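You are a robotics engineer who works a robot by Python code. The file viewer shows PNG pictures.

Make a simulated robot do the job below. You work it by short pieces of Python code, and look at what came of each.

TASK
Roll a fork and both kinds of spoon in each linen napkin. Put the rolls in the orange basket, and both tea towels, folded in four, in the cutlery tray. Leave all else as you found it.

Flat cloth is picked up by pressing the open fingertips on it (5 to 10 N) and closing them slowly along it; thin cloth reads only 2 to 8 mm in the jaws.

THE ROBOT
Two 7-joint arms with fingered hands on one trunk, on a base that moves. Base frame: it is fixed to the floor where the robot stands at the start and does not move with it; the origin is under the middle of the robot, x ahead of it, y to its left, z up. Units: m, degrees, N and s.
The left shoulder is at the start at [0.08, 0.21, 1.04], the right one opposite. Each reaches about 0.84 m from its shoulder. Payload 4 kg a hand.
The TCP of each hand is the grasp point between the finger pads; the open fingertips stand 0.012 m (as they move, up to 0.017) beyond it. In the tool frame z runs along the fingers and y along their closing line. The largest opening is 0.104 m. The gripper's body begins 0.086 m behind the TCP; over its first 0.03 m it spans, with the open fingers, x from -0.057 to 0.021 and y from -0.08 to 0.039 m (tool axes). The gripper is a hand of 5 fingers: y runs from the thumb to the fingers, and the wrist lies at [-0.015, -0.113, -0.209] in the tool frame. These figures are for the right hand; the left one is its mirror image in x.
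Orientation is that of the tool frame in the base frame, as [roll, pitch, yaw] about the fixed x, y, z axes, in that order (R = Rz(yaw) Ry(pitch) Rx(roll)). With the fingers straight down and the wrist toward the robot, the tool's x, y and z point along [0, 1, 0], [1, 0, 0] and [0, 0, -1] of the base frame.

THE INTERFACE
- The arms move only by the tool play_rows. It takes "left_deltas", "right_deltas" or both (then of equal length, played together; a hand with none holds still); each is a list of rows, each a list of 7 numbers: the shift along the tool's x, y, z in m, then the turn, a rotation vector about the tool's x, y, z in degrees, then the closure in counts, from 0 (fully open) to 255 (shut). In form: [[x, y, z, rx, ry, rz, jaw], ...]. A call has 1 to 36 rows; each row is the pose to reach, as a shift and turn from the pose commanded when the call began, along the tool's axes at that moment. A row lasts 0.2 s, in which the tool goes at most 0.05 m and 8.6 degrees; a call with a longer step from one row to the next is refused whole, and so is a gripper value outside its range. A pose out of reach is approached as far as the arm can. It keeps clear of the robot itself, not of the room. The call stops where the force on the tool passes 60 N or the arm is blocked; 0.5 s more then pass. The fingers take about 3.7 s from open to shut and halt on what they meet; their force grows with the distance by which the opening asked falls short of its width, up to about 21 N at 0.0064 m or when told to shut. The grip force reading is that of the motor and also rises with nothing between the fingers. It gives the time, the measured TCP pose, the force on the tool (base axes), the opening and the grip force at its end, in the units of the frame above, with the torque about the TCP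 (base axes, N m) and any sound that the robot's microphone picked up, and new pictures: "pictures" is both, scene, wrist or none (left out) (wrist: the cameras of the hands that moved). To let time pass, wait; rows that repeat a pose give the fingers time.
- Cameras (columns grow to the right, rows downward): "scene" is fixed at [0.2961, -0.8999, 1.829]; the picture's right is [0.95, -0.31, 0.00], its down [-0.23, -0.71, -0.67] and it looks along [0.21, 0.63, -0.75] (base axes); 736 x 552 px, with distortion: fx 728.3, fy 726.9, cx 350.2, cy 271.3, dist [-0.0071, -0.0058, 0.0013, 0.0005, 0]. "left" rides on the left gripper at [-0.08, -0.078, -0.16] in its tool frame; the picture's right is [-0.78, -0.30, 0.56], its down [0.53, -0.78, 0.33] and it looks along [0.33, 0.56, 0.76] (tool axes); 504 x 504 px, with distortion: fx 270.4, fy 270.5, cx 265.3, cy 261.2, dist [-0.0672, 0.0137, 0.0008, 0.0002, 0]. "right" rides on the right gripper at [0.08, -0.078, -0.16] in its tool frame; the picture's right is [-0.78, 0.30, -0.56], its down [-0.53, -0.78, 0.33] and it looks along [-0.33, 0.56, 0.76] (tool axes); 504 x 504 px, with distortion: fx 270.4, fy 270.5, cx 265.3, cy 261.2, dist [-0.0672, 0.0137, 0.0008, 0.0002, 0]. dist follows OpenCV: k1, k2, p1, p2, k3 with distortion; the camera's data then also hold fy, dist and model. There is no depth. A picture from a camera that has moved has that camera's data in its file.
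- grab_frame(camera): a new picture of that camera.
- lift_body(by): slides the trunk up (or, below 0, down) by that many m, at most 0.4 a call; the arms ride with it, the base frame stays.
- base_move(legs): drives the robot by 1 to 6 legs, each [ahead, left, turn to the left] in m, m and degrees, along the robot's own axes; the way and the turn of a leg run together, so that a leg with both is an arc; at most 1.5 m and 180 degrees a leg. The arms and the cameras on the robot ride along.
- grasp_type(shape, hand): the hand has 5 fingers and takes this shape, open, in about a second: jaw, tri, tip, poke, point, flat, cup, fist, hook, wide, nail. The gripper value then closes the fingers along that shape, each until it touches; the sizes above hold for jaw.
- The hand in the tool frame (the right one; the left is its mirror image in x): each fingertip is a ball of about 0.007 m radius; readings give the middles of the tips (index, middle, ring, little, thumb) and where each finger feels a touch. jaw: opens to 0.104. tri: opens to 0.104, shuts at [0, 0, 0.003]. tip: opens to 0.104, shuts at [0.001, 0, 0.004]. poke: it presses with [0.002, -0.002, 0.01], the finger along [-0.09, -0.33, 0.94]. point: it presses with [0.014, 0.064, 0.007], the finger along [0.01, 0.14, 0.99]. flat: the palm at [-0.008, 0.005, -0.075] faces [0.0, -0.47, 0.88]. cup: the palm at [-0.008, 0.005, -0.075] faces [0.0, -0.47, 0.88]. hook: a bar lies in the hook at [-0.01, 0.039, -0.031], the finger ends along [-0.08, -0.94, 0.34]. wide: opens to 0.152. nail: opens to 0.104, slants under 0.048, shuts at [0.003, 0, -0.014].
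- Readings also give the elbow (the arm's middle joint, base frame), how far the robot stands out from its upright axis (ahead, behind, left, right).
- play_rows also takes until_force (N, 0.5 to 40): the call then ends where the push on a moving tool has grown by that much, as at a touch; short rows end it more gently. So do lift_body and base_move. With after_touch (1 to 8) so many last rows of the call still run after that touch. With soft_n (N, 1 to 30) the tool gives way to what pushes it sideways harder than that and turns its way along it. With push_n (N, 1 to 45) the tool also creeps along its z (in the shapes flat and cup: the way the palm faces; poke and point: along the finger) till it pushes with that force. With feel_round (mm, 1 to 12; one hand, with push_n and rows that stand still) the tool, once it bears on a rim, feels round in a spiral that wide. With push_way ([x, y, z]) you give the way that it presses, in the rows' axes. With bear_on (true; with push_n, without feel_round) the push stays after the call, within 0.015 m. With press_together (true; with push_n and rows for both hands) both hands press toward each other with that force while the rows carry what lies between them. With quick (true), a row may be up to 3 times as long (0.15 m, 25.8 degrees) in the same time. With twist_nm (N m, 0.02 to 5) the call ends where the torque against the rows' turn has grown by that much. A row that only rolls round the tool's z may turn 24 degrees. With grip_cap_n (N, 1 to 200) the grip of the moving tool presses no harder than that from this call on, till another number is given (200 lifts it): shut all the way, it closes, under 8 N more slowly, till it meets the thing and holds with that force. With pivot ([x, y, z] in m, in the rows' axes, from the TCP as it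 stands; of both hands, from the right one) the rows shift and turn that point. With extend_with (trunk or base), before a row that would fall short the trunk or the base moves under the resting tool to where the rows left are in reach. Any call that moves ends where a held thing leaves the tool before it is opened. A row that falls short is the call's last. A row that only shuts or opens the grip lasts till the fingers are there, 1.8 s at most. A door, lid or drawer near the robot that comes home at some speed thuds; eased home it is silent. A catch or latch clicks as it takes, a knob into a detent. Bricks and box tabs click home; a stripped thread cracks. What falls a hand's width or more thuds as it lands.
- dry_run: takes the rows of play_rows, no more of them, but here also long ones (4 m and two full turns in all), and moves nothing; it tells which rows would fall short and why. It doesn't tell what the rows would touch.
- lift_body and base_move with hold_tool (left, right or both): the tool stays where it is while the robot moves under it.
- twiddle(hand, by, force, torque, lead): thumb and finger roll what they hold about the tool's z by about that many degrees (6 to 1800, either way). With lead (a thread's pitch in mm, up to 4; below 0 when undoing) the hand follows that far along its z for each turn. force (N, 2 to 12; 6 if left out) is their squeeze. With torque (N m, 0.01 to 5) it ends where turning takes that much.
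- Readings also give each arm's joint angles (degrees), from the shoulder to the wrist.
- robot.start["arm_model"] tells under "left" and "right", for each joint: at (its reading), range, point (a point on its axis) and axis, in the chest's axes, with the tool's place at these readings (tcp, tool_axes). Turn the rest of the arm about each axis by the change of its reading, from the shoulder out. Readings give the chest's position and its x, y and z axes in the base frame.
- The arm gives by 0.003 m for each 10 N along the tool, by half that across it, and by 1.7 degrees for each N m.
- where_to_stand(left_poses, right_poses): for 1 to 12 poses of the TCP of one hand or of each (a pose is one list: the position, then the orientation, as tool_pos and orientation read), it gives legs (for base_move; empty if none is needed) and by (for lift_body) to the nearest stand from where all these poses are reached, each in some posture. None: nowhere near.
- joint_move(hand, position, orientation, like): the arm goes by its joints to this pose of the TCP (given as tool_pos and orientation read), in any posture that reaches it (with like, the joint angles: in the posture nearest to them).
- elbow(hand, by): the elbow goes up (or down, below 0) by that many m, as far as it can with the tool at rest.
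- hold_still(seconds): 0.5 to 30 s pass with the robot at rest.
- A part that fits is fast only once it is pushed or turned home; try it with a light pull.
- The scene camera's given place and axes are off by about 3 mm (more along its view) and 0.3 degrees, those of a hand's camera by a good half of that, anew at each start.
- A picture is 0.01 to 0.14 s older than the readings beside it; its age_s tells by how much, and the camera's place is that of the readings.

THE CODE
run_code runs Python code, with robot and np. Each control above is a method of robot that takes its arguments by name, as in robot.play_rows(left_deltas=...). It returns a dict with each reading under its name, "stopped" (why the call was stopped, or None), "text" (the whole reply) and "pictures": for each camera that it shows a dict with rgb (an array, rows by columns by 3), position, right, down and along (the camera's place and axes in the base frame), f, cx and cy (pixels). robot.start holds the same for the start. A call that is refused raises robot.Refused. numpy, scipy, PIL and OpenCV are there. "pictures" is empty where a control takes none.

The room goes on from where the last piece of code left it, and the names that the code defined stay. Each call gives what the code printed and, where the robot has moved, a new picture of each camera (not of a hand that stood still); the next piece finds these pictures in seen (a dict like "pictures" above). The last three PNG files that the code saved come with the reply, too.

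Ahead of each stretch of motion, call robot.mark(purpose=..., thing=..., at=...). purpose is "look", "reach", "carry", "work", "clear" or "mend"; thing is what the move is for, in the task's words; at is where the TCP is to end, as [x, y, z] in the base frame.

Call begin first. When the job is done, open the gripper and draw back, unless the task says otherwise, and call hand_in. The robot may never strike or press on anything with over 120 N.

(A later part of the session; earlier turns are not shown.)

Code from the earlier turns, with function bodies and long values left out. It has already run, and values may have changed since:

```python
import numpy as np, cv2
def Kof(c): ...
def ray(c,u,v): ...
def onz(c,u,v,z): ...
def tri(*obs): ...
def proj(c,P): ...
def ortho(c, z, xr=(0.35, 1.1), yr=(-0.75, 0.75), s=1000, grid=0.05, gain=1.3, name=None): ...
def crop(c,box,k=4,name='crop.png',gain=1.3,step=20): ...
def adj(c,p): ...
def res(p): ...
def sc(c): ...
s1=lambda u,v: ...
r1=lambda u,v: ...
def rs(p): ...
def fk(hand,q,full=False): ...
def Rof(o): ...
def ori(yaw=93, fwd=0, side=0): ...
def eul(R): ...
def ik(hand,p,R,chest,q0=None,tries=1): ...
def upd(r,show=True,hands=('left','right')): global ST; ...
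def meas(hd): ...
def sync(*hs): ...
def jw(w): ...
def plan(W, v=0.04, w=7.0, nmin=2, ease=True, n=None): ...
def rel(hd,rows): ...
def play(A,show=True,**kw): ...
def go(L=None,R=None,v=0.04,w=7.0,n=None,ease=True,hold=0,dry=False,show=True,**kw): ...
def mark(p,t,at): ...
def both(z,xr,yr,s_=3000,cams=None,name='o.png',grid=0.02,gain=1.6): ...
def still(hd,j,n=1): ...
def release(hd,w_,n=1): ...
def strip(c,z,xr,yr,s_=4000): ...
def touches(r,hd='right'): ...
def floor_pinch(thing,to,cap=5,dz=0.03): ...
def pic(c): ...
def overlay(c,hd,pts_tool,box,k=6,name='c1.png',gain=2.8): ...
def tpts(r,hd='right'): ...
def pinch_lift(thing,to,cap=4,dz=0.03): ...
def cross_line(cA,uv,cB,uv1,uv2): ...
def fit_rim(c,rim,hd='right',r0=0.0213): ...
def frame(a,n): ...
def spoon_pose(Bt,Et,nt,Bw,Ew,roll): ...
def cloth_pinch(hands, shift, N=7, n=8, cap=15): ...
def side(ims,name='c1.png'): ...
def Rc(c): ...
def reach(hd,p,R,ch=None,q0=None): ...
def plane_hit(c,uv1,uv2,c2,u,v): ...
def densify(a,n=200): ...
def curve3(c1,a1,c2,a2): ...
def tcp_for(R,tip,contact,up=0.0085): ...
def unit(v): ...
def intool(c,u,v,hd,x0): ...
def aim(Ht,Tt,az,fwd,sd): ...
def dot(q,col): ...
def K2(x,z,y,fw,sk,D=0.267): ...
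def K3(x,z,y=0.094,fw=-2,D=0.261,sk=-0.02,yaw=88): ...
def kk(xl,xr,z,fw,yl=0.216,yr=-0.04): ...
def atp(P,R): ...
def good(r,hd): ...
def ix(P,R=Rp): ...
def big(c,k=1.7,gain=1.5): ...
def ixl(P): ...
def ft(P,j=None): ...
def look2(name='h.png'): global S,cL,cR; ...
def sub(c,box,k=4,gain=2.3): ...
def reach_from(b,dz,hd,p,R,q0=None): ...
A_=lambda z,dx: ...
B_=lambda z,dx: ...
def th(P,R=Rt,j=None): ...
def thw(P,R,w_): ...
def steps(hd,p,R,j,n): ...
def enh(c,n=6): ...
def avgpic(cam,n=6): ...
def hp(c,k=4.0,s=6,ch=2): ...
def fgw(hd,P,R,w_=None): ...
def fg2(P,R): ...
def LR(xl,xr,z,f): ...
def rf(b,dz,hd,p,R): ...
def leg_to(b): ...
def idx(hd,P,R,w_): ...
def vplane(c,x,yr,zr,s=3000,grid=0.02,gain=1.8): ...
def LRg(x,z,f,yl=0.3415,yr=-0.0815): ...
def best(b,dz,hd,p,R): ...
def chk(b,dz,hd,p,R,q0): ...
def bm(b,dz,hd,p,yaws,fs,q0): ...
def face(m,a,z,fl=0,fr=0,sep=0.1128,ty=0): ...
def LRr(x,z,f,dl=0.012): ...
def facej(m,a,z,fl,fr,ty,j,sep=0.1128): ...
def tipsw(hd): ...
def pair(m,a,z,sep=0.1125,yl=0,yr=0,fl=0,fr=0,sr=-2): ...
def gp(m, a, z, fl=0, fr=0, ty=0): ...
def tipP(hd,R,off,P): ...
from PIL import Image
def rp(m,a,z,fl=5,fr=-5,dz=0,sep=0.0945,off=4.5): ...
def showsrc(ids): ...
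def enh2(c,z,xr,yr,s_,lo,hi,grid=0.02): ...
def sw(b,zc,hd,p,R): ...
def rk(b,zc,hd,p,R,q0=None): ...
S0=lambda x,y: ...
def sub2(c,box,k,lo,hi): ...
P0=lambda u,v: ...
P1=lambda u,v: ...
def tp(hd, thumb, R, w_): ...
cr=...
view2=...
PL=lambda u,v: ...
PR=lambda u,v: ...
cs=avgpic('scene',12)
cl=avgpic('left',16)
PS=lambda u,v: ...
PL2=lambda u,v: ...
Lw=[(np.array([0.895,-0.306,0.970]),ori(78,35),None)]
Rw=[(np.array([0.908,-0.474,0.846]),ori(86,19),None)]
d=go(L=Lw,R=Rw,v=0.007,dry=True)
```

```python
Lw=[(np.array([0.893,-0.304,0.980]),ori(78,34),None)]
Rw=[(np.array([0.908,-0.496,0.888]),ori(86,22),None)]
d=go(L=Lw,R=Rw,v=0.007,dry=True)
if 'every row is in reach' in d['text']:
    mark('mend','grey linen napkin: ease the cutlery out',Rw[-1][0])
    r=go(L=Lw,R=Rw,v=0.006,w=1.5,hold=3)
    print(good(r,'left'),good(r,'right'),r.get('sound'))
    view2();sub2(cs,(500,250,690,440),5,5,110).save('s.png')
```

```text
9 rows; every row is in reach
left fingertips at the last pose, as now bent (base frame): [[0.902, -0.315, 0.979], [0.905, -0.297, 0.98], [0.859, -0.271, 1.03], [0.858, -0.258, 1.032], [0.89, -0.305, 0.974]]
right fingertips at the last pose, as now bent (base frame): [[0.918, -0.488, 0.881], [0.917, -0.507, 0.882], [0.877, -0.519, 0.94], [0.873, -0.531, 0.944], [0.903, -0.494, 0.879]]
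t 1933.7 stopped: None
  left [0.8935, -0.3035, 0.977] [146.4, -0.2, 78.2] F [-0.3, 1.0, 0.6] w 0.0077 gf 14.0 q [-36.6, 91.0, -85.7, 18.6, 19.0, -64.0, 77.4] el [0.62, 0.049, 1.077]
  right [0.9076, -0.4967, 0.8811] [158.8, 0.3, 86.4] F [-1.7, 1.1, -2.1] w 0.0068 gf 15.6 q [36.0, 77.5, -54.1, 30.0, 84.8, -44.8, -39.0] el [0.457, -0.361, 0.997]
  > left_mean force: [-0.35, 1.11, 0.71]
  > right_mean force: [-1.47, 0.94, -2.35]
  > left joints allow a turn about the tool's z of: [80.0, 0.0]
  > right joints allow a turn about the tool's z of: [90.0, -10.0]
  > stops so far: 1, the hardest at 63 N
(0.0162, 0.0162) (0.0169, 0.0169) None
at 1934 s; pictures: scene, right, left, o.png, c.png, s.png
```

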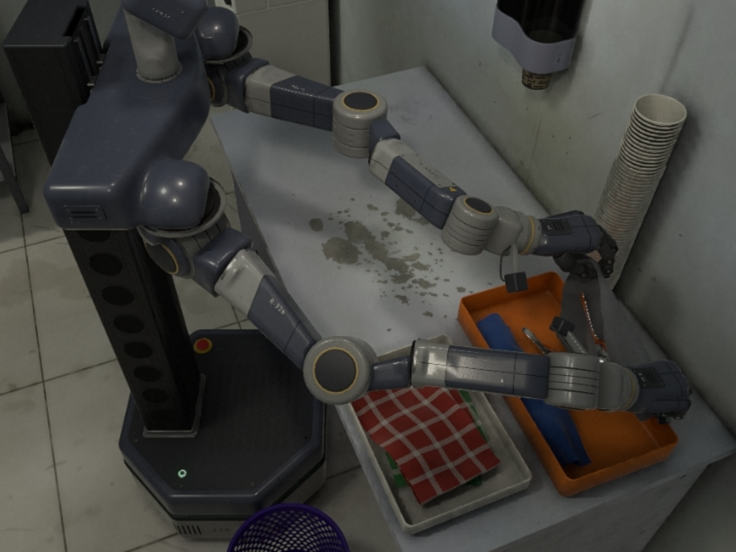

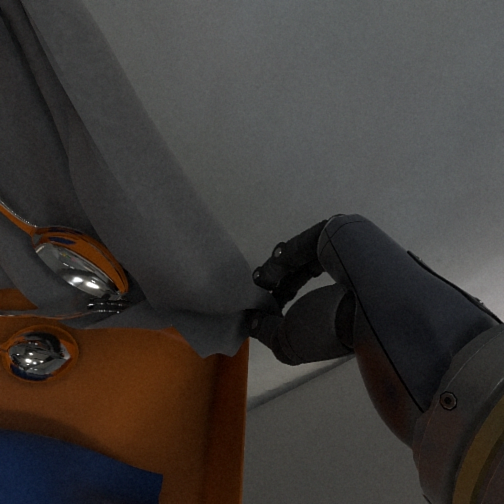

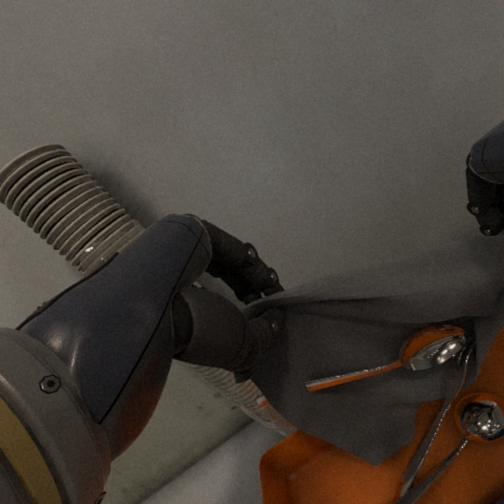

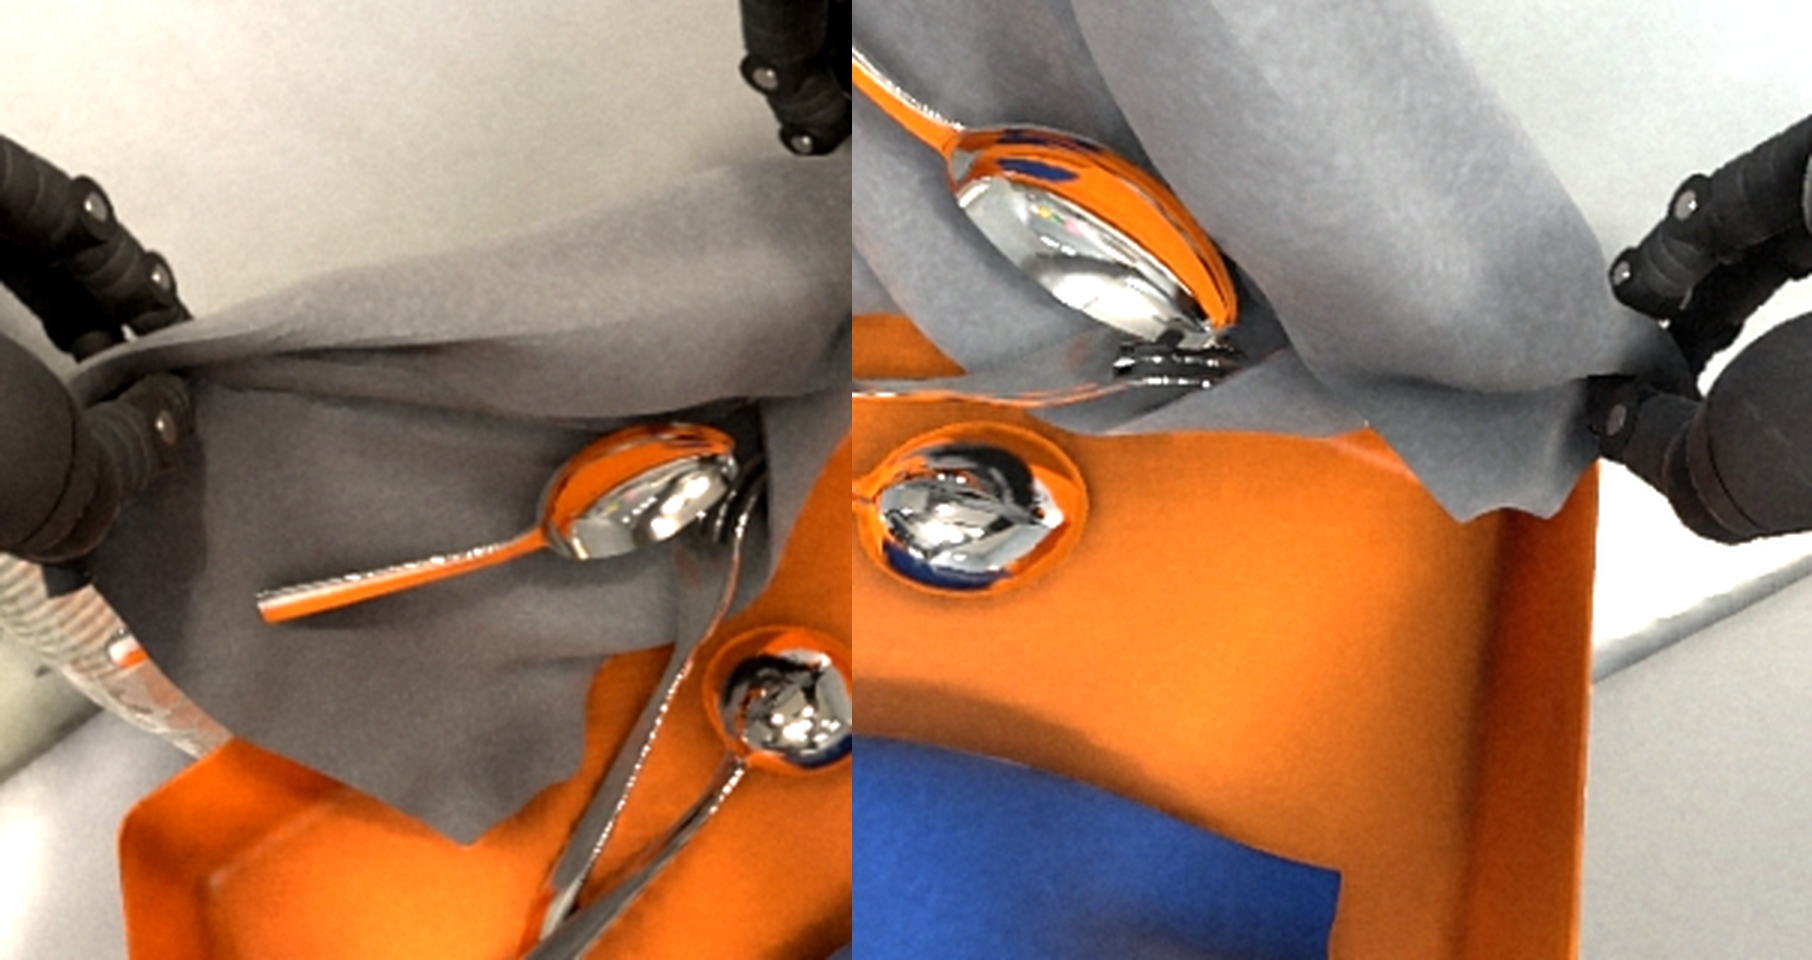

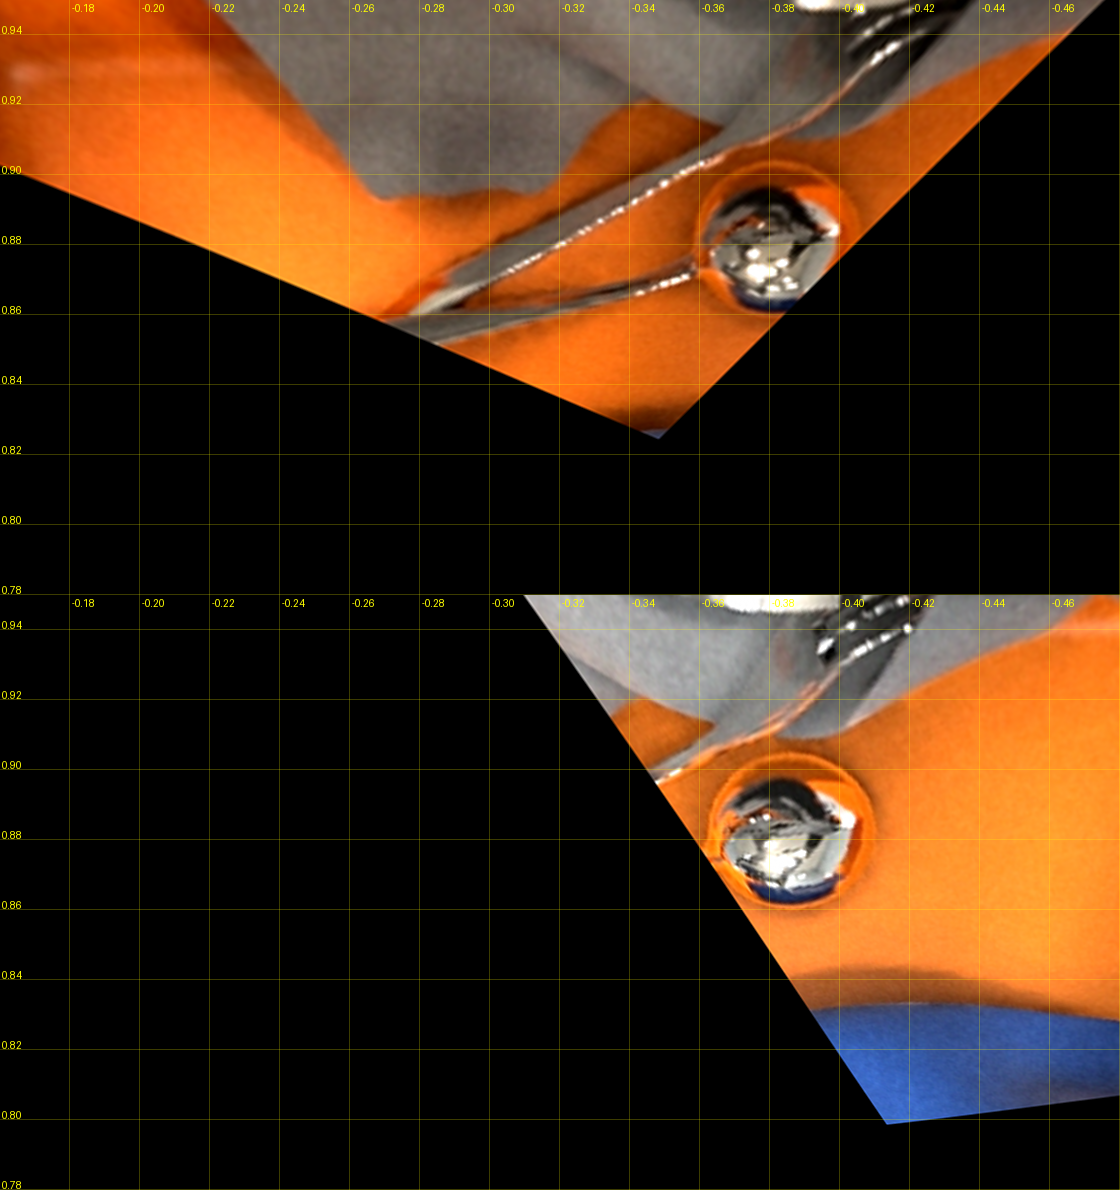

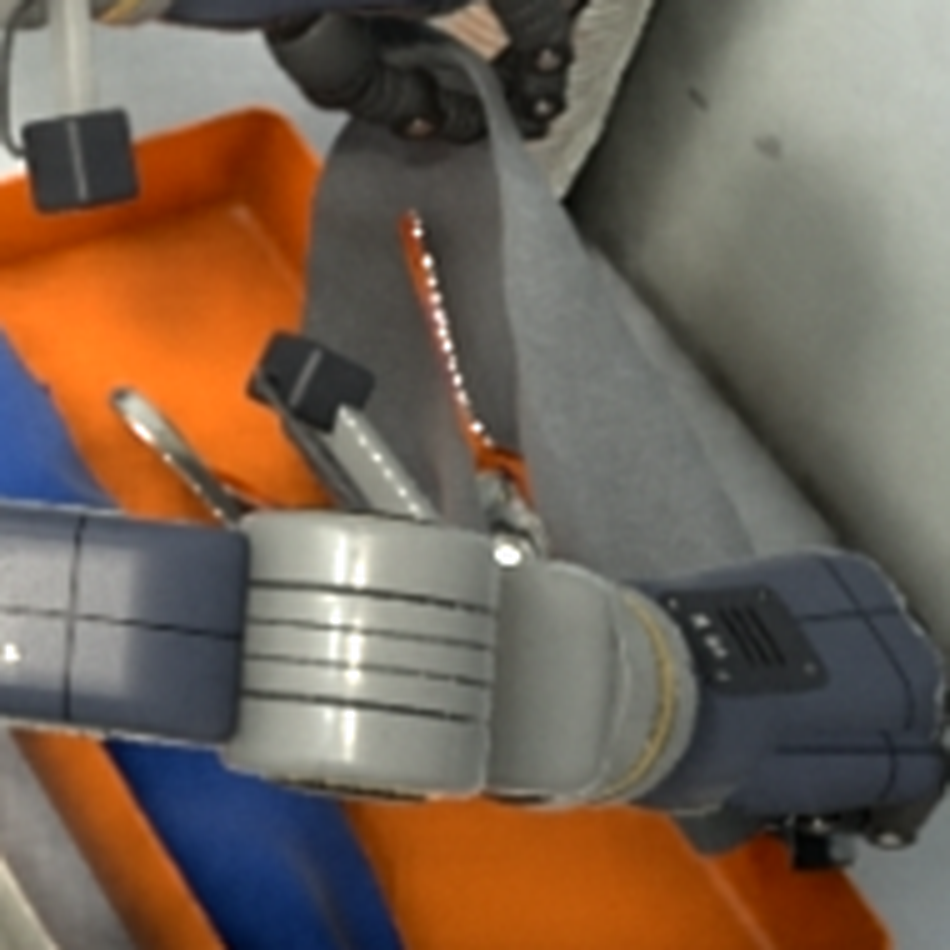

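```python
Lw=[(np.array([0.885,-0.285,1.012]),ori(78,32),None)]
Rw=[(np.array([0.897,-0.488,0.955]),ori(86,26),None)]
d=go(L=Lw,R=Rw,v=0.007,dry=True)
if 'every row is in reach' in d['text']:
    mark('mend','grey linen napkin: ease the cutlery out',Rw[-1][0])
    r=go(L=Lw,R=Rw,v=0.007,w=1.5,hold=3)
    print(good(r,'left'),good(r,'right'),r.get('sound'))
    view2();sub2(cs,(500,230,700,440),5,5,110).save('s.png')
```

```text
12 rows; every row is in reach
left fingertips at the last pose, as now bent (base frame): [[0.894, -0.296, 1.011], [0.897, -0.278, 1.012], [0.853, -0.253, 1.063], [0.852, -0.24, 1.065], [0.882, -0.286, 1.006]]
right fingertips at the last pose, as now bent (base frame): [[0.908, -0.479, 0.949], [0.906, -0.498, 0.95], [0.862, -0.51, 1.005], [0.859, -0.522, 1.009], [0.893, -0.486, 0.945]]
t 1936.8 stopped: None
  left [0.8857, -0.2847, 1.0091] [148.1, 0.0, 78.2] F [-1.9, 0.5, 0.0] w 0.0077 gf 13.8 q [-30.5, 93.9, -83.2, 29.9, 20.9, -71.0, 74.7] el [0.643, 0.071, 1.092]
  right [0.8965, -0.4887, 0.9481] [154.6, -0.2, 86.5] F [-1.3, 1.4, -3.2] w 0.0068 gf 15.7 q [41.6, 79.6, -54.7, 41.4, 83.3, -46.6, -30.4] el [0.434, -0.378, 1.008]
  > left_mean force: [-1.87, 0.47, -0.02]
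  > right_mean force: [-0.92, 1.56, -3.37]
  > left joints allow a turn about the tool's z of: [90.0, -10.0]
  > right joints allow a turn about the tool's z of: [110.0, -30.0]
  > stops so far: 1, the hardest at 63 N
(0.0159, 0.0159) (0.0169, 0.0169) None
at 1937 s; pictures: scene, right, left, o.png, c.png, s.png
```

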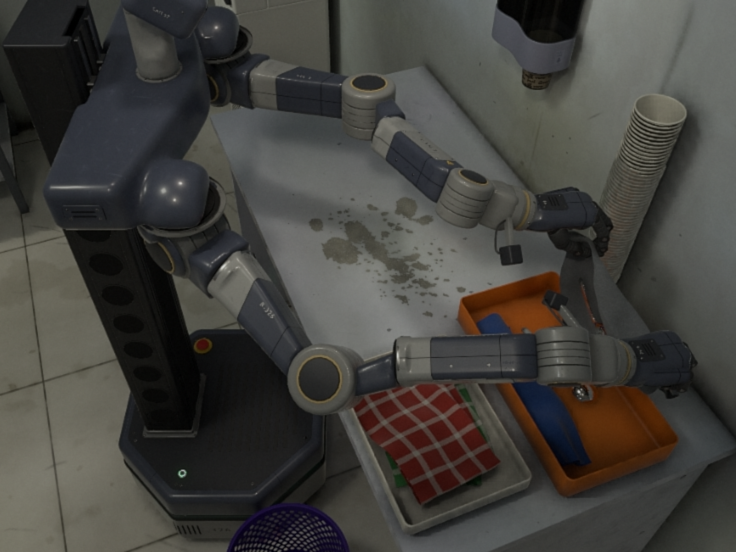

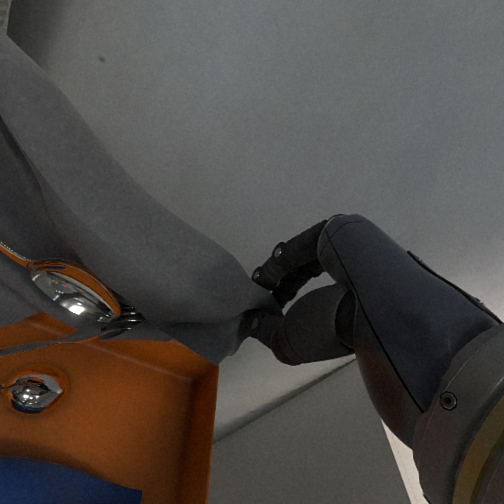

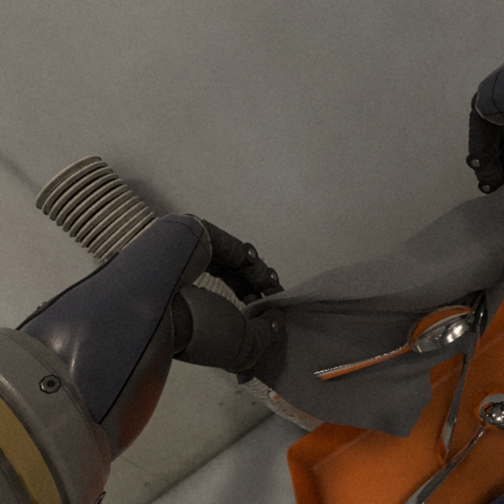

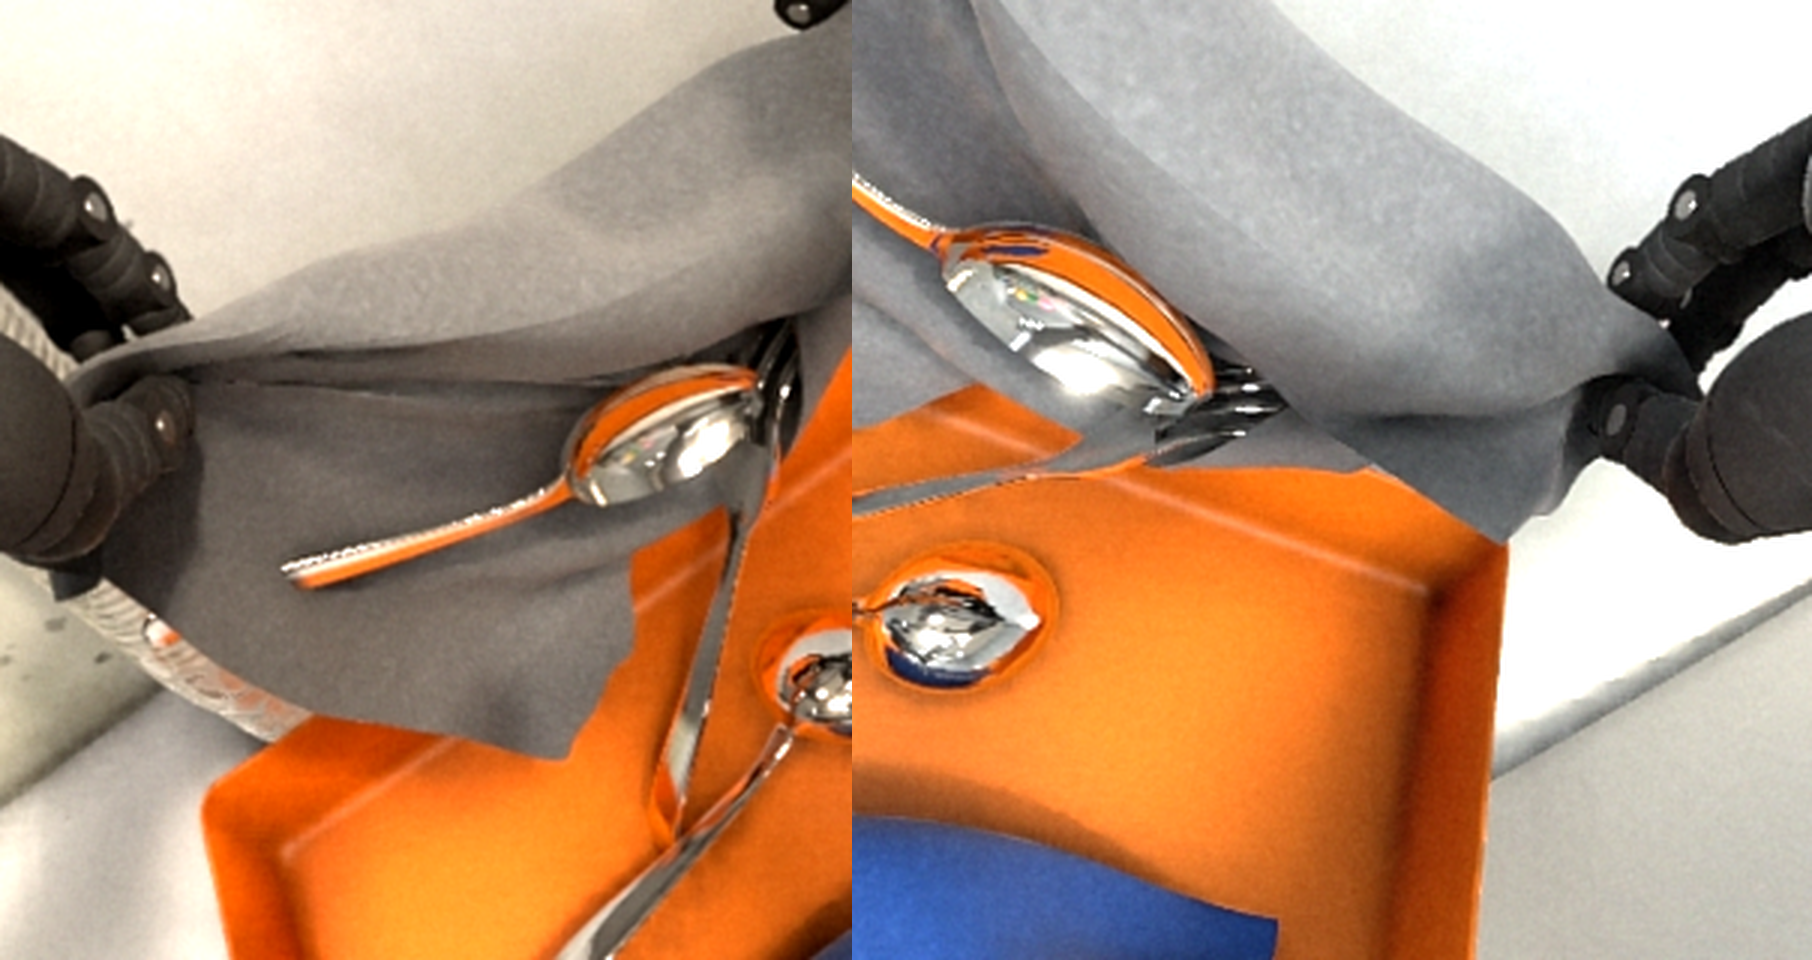

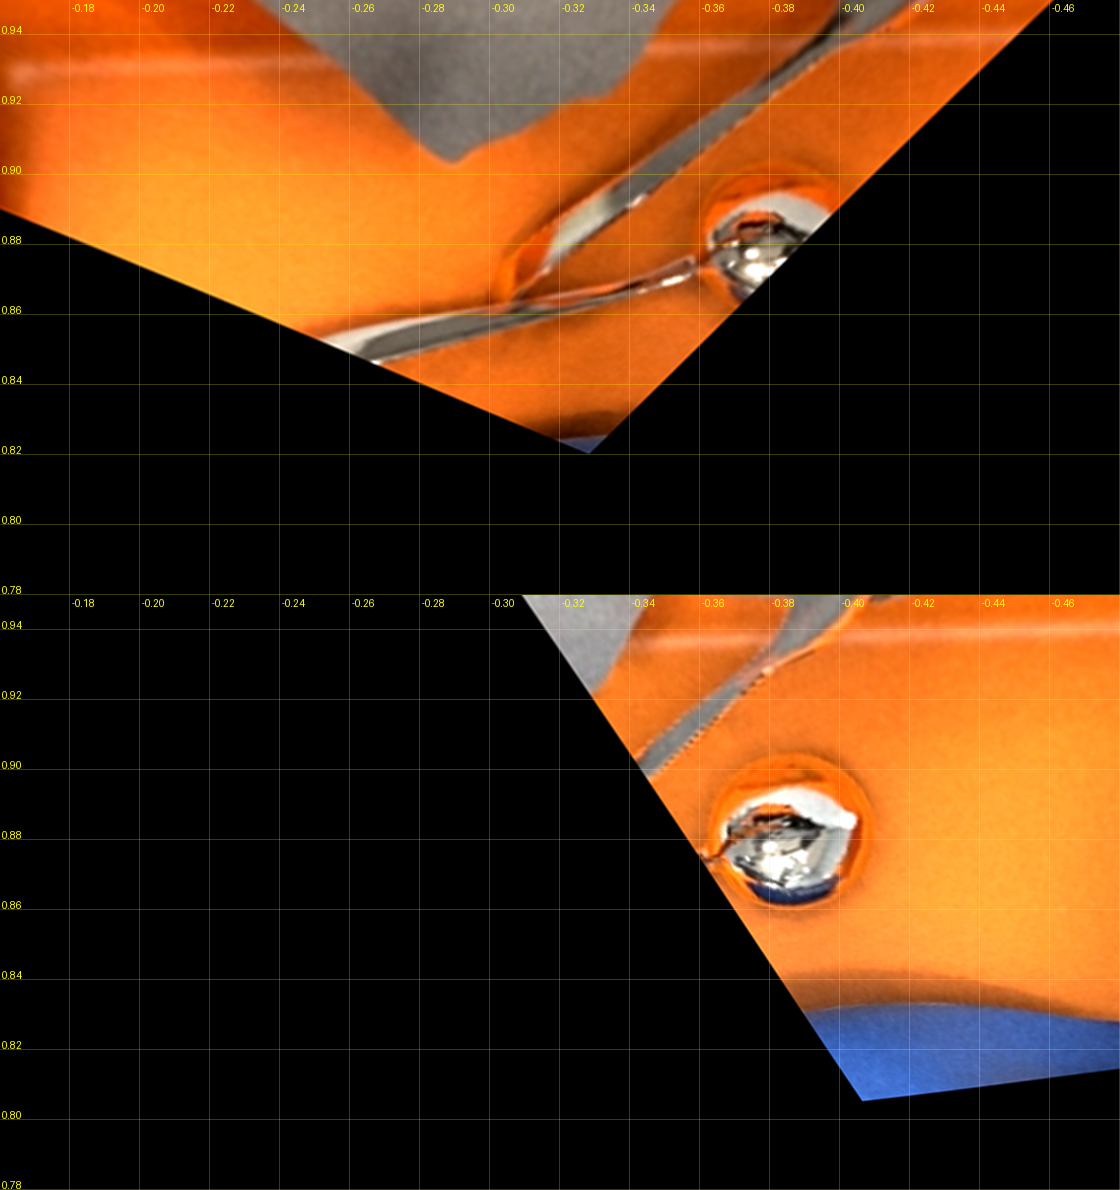

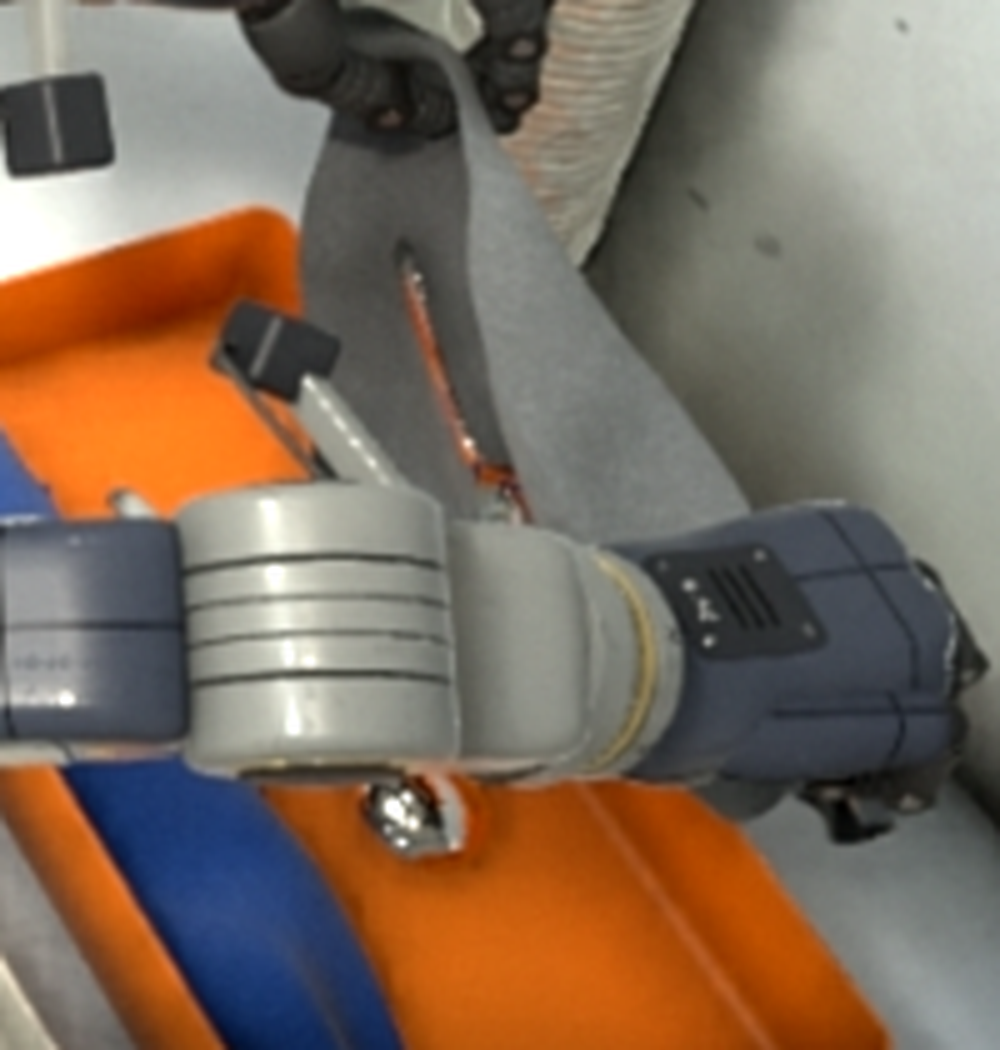

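```python
mark('mend','grey linen napkin with fork and oval spoon',[0.885,-0.28,1.07])
r=go(L=[(np.array([0.878,-0.270,1.052]),ori(78,31),None)],R=[(np.array([0.889,-0.478,1.012]),ori(86,28),None)],v=0.007,w=1.5,hold=4)
print(good(r,'left'),good(r,'right'),r.get('sound'))
view2();sub2(cs,(480,200,700,440),4,5,110).save('s.png')
```

```text
t 1939.9 stopped: None
  left [0.8787, -0.2699, 1.0495] [149.2, -0.3, 78.2] F [-1.6, 1.5, -1.6] w 0.0077 gf 14.4 q [-28.0, 97.7, -80.3, 34.5, 23.0, -75.7, 70.5] el [0.651, 0.082, 1.11]
  right [0.8891, -0.4777, 1.0052] [152.5, 0.3, 86.5] F [-0.5, 0.2, -2.4] w 0.0068 gf 16.0 q [44.2, 83.7, -55.3, 47.2, 82.9, -48.7, -23.9] el [0.424, -0.387, 1.03]
  > left_mean force: [-1.67, 1.53, -1.43]
  > right_mean force: [-0.15, 0.16, -2.48]
  > left joints allow a turn about the tool's z of: [90.0, -20.0]
  > right joints allow a turn about the tool's z of: [110.0, -30.0]
  > stops so far: 1, the hardest at 63 N
(0.0159, 0.0159) (0.0169, 0.0169) None
at 1940 s; pictures: scene, right, left, o.png, c.png, s.png
```

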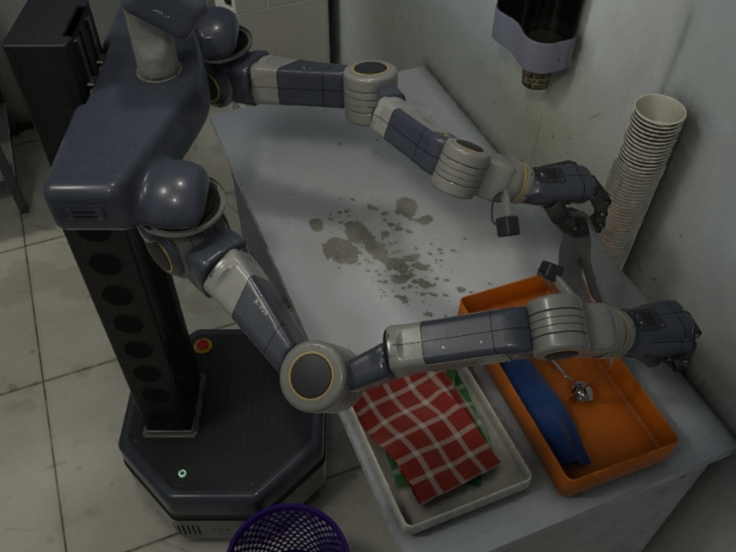

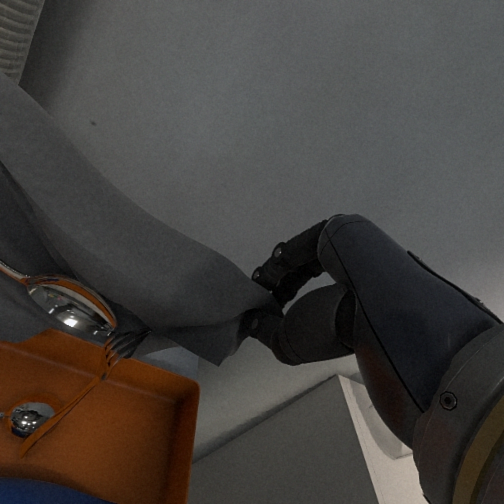

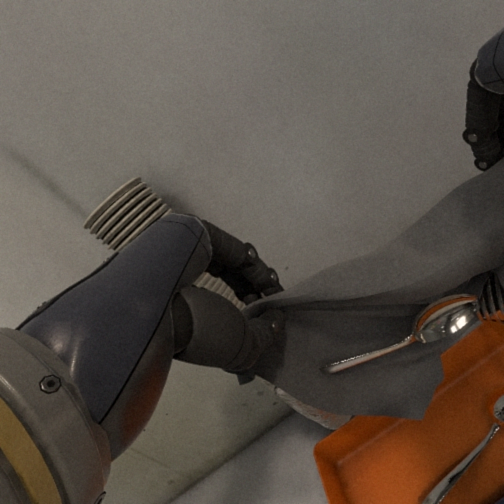

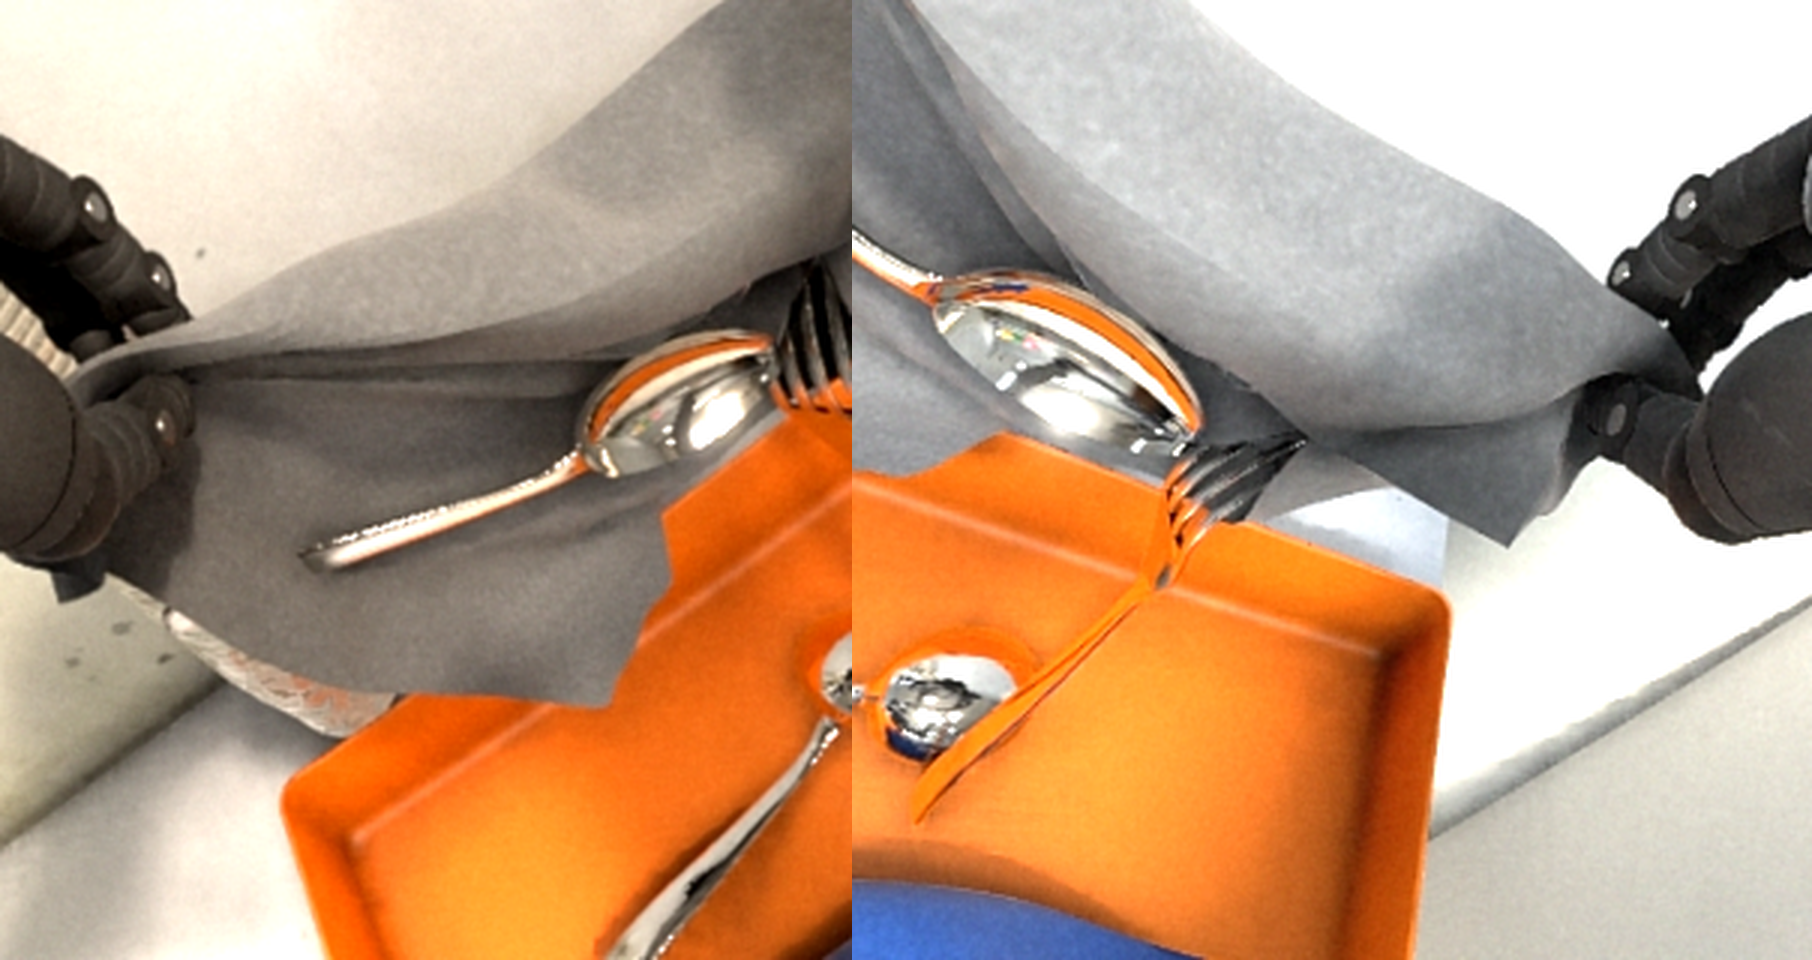

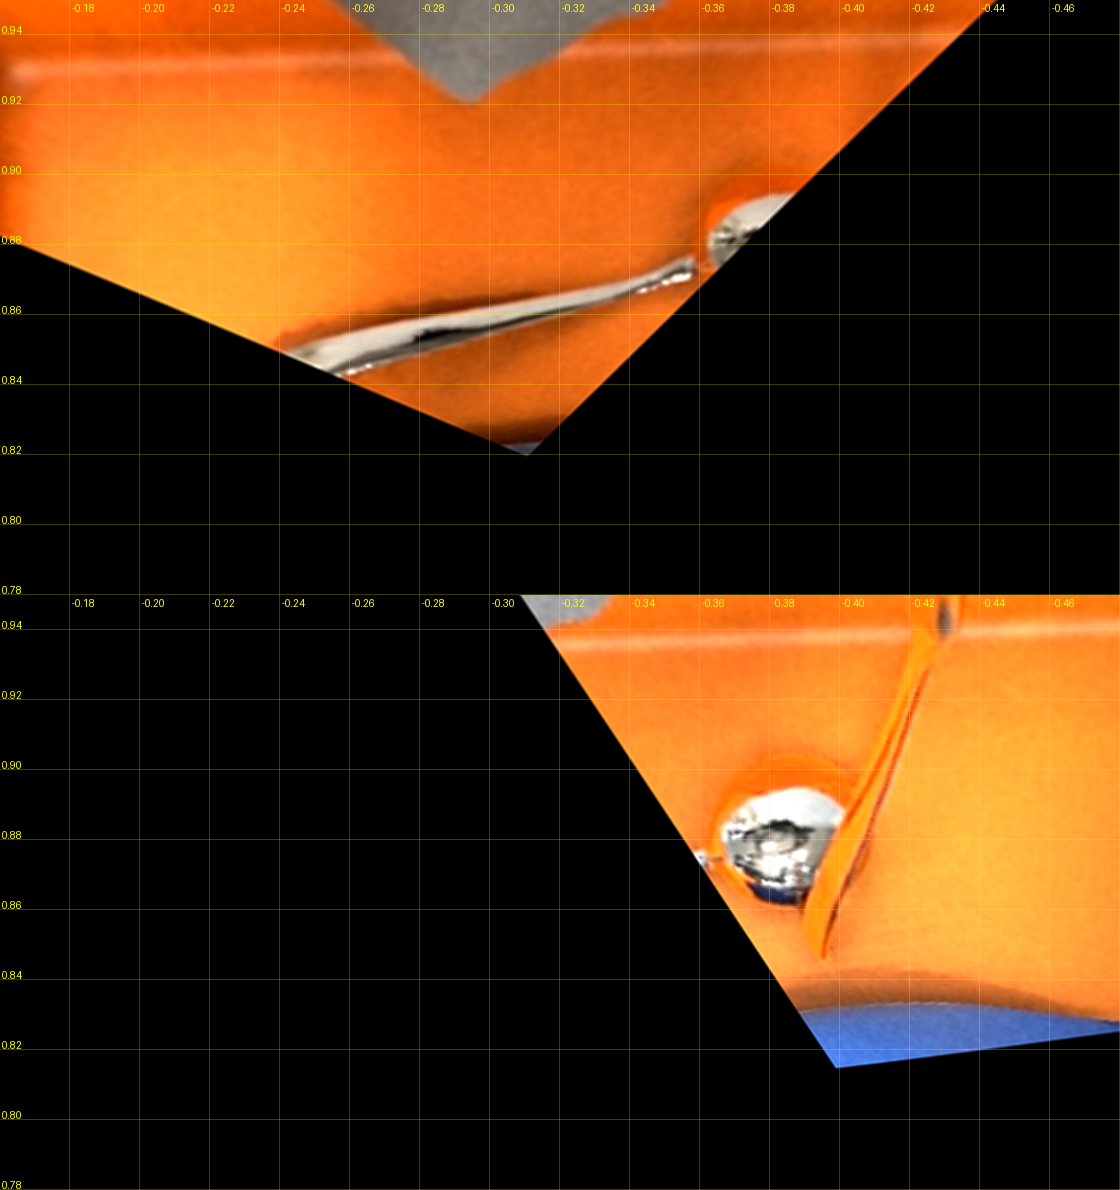

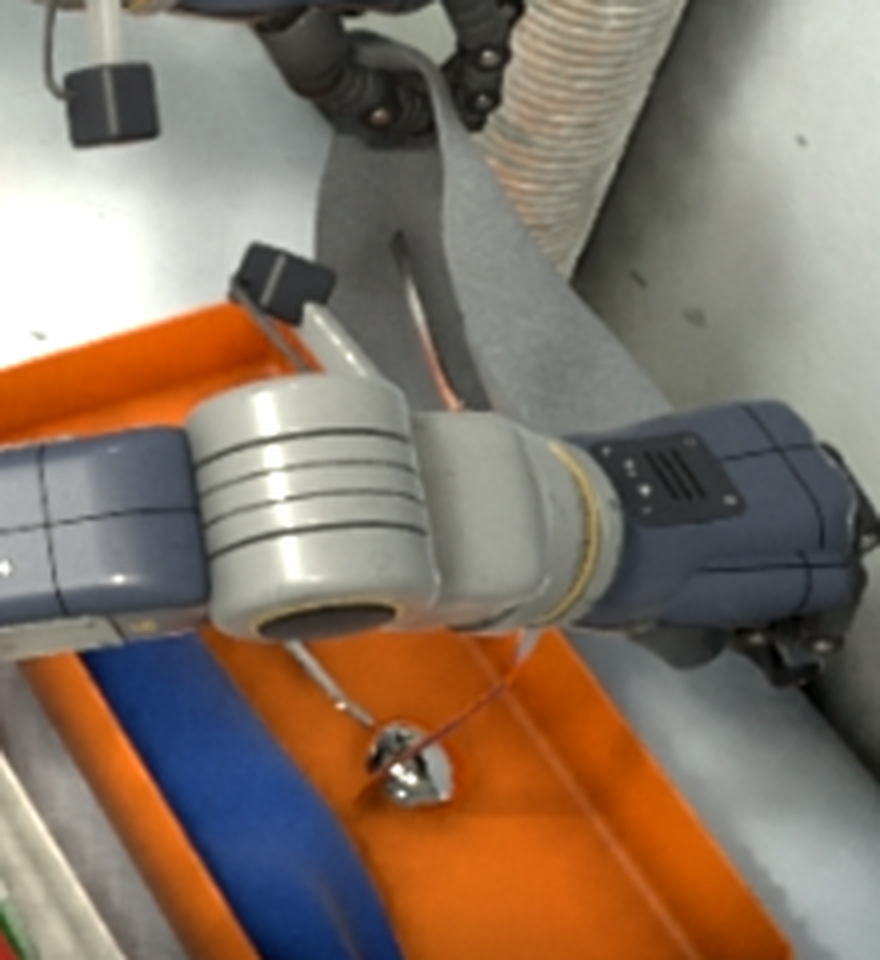

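```python
mark('mend','grey linen napkin with fork and oval spoon',[0.835,-0.10,1.005])
Rw=[(np.array([0.853,-0.452,1.014]),ori(86,27),None),(np.array([0.846,-0.39,1.006]),ori(86,25),None),(np.array([0.846,-0.31,0.968]),ori(86,23),None)]
Lw=[(w[0]+[-0.008,0.208,0.040],ori(79,f),None) for w,f in zip(Rw,(29,26,24))]
d=go(L=Lw,R=Rw,v=0.01,dry=True)
if 'every row is in reach' in d['text']:
    r=go(L=Lw,R=Rw,v=0.008,w=1.5,hold=2)
    print(good(r,'left'),good(r,'right'),r.get('sound'))
    cl=avgpic('left',6);cr=avgpic('right',6);cs=avgpic('scene',6)
    a=big(cl,1.7,1.8);b=big(cr,1.7,2.2)
    I=Image.new('RGB',(1714,857));I.paste(a,(0,0));I.paste(b,(857,0));I.save('o.png')
    sub2(cs,(440,180,700,460),4,5,120).save('s.png')
```

```text
22 rows; every row is in reach
left fingertips at the last pose, as now bent (base frame): [[0.847, -0.113, 1.007], [0.85, -0.095, 1.007], [0.813, -0.072, 1.064], [0.812, -0.059, 1.067], [0.835, -0.103, 1.003]]
right fingertips at the last pose, as now bent (base frame): [[0.856, -0.302, 0.962], [0.854, -0.321, 0.963], [0.814, -0.333, 1.02], [0.81, -0.345, 1.024], [0.841, -0.308, 0.959]]
t 1946.2 stopped: None
  left [0.8382, -0.1014, 1.0059] [156.3, -0.3, 78.9] F [-1.3, 1.6, 0.9] w 0.0077 gf 14.2 q [4.9, 93.1, -75.9, 86.8, 30.9, -96.5, 77.1] el [0.726, 0.233, 1.081]
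  right [0.8443, -0.3104, 0.9612] [157.4, 0.2, 86.3] F [-1.0, 1.5, -1.5] w 0.0068 gf 16.0 q [50.3, 78.0, -67.4, 87.1, 57.2, -54.2, 19.8] el [0.39, -0.395, 0.999]
  > left_mean force: [-1.28, 1.55, 0.93]
  > right_mean force: [-1.01, 1.46, -1.61]
  > left joints allow a turn about the tool's z of: [170.0, -90.0]
  > right joints allow a turn about the tool's z of: [160.0, -110.0]
  > stops so far: 1, the hardest at 63 N
(0.0159, 0.0159) (0.0169, 0.0169) None
at 1946 s; pictures: scene, right, left, o.png, s.png
```

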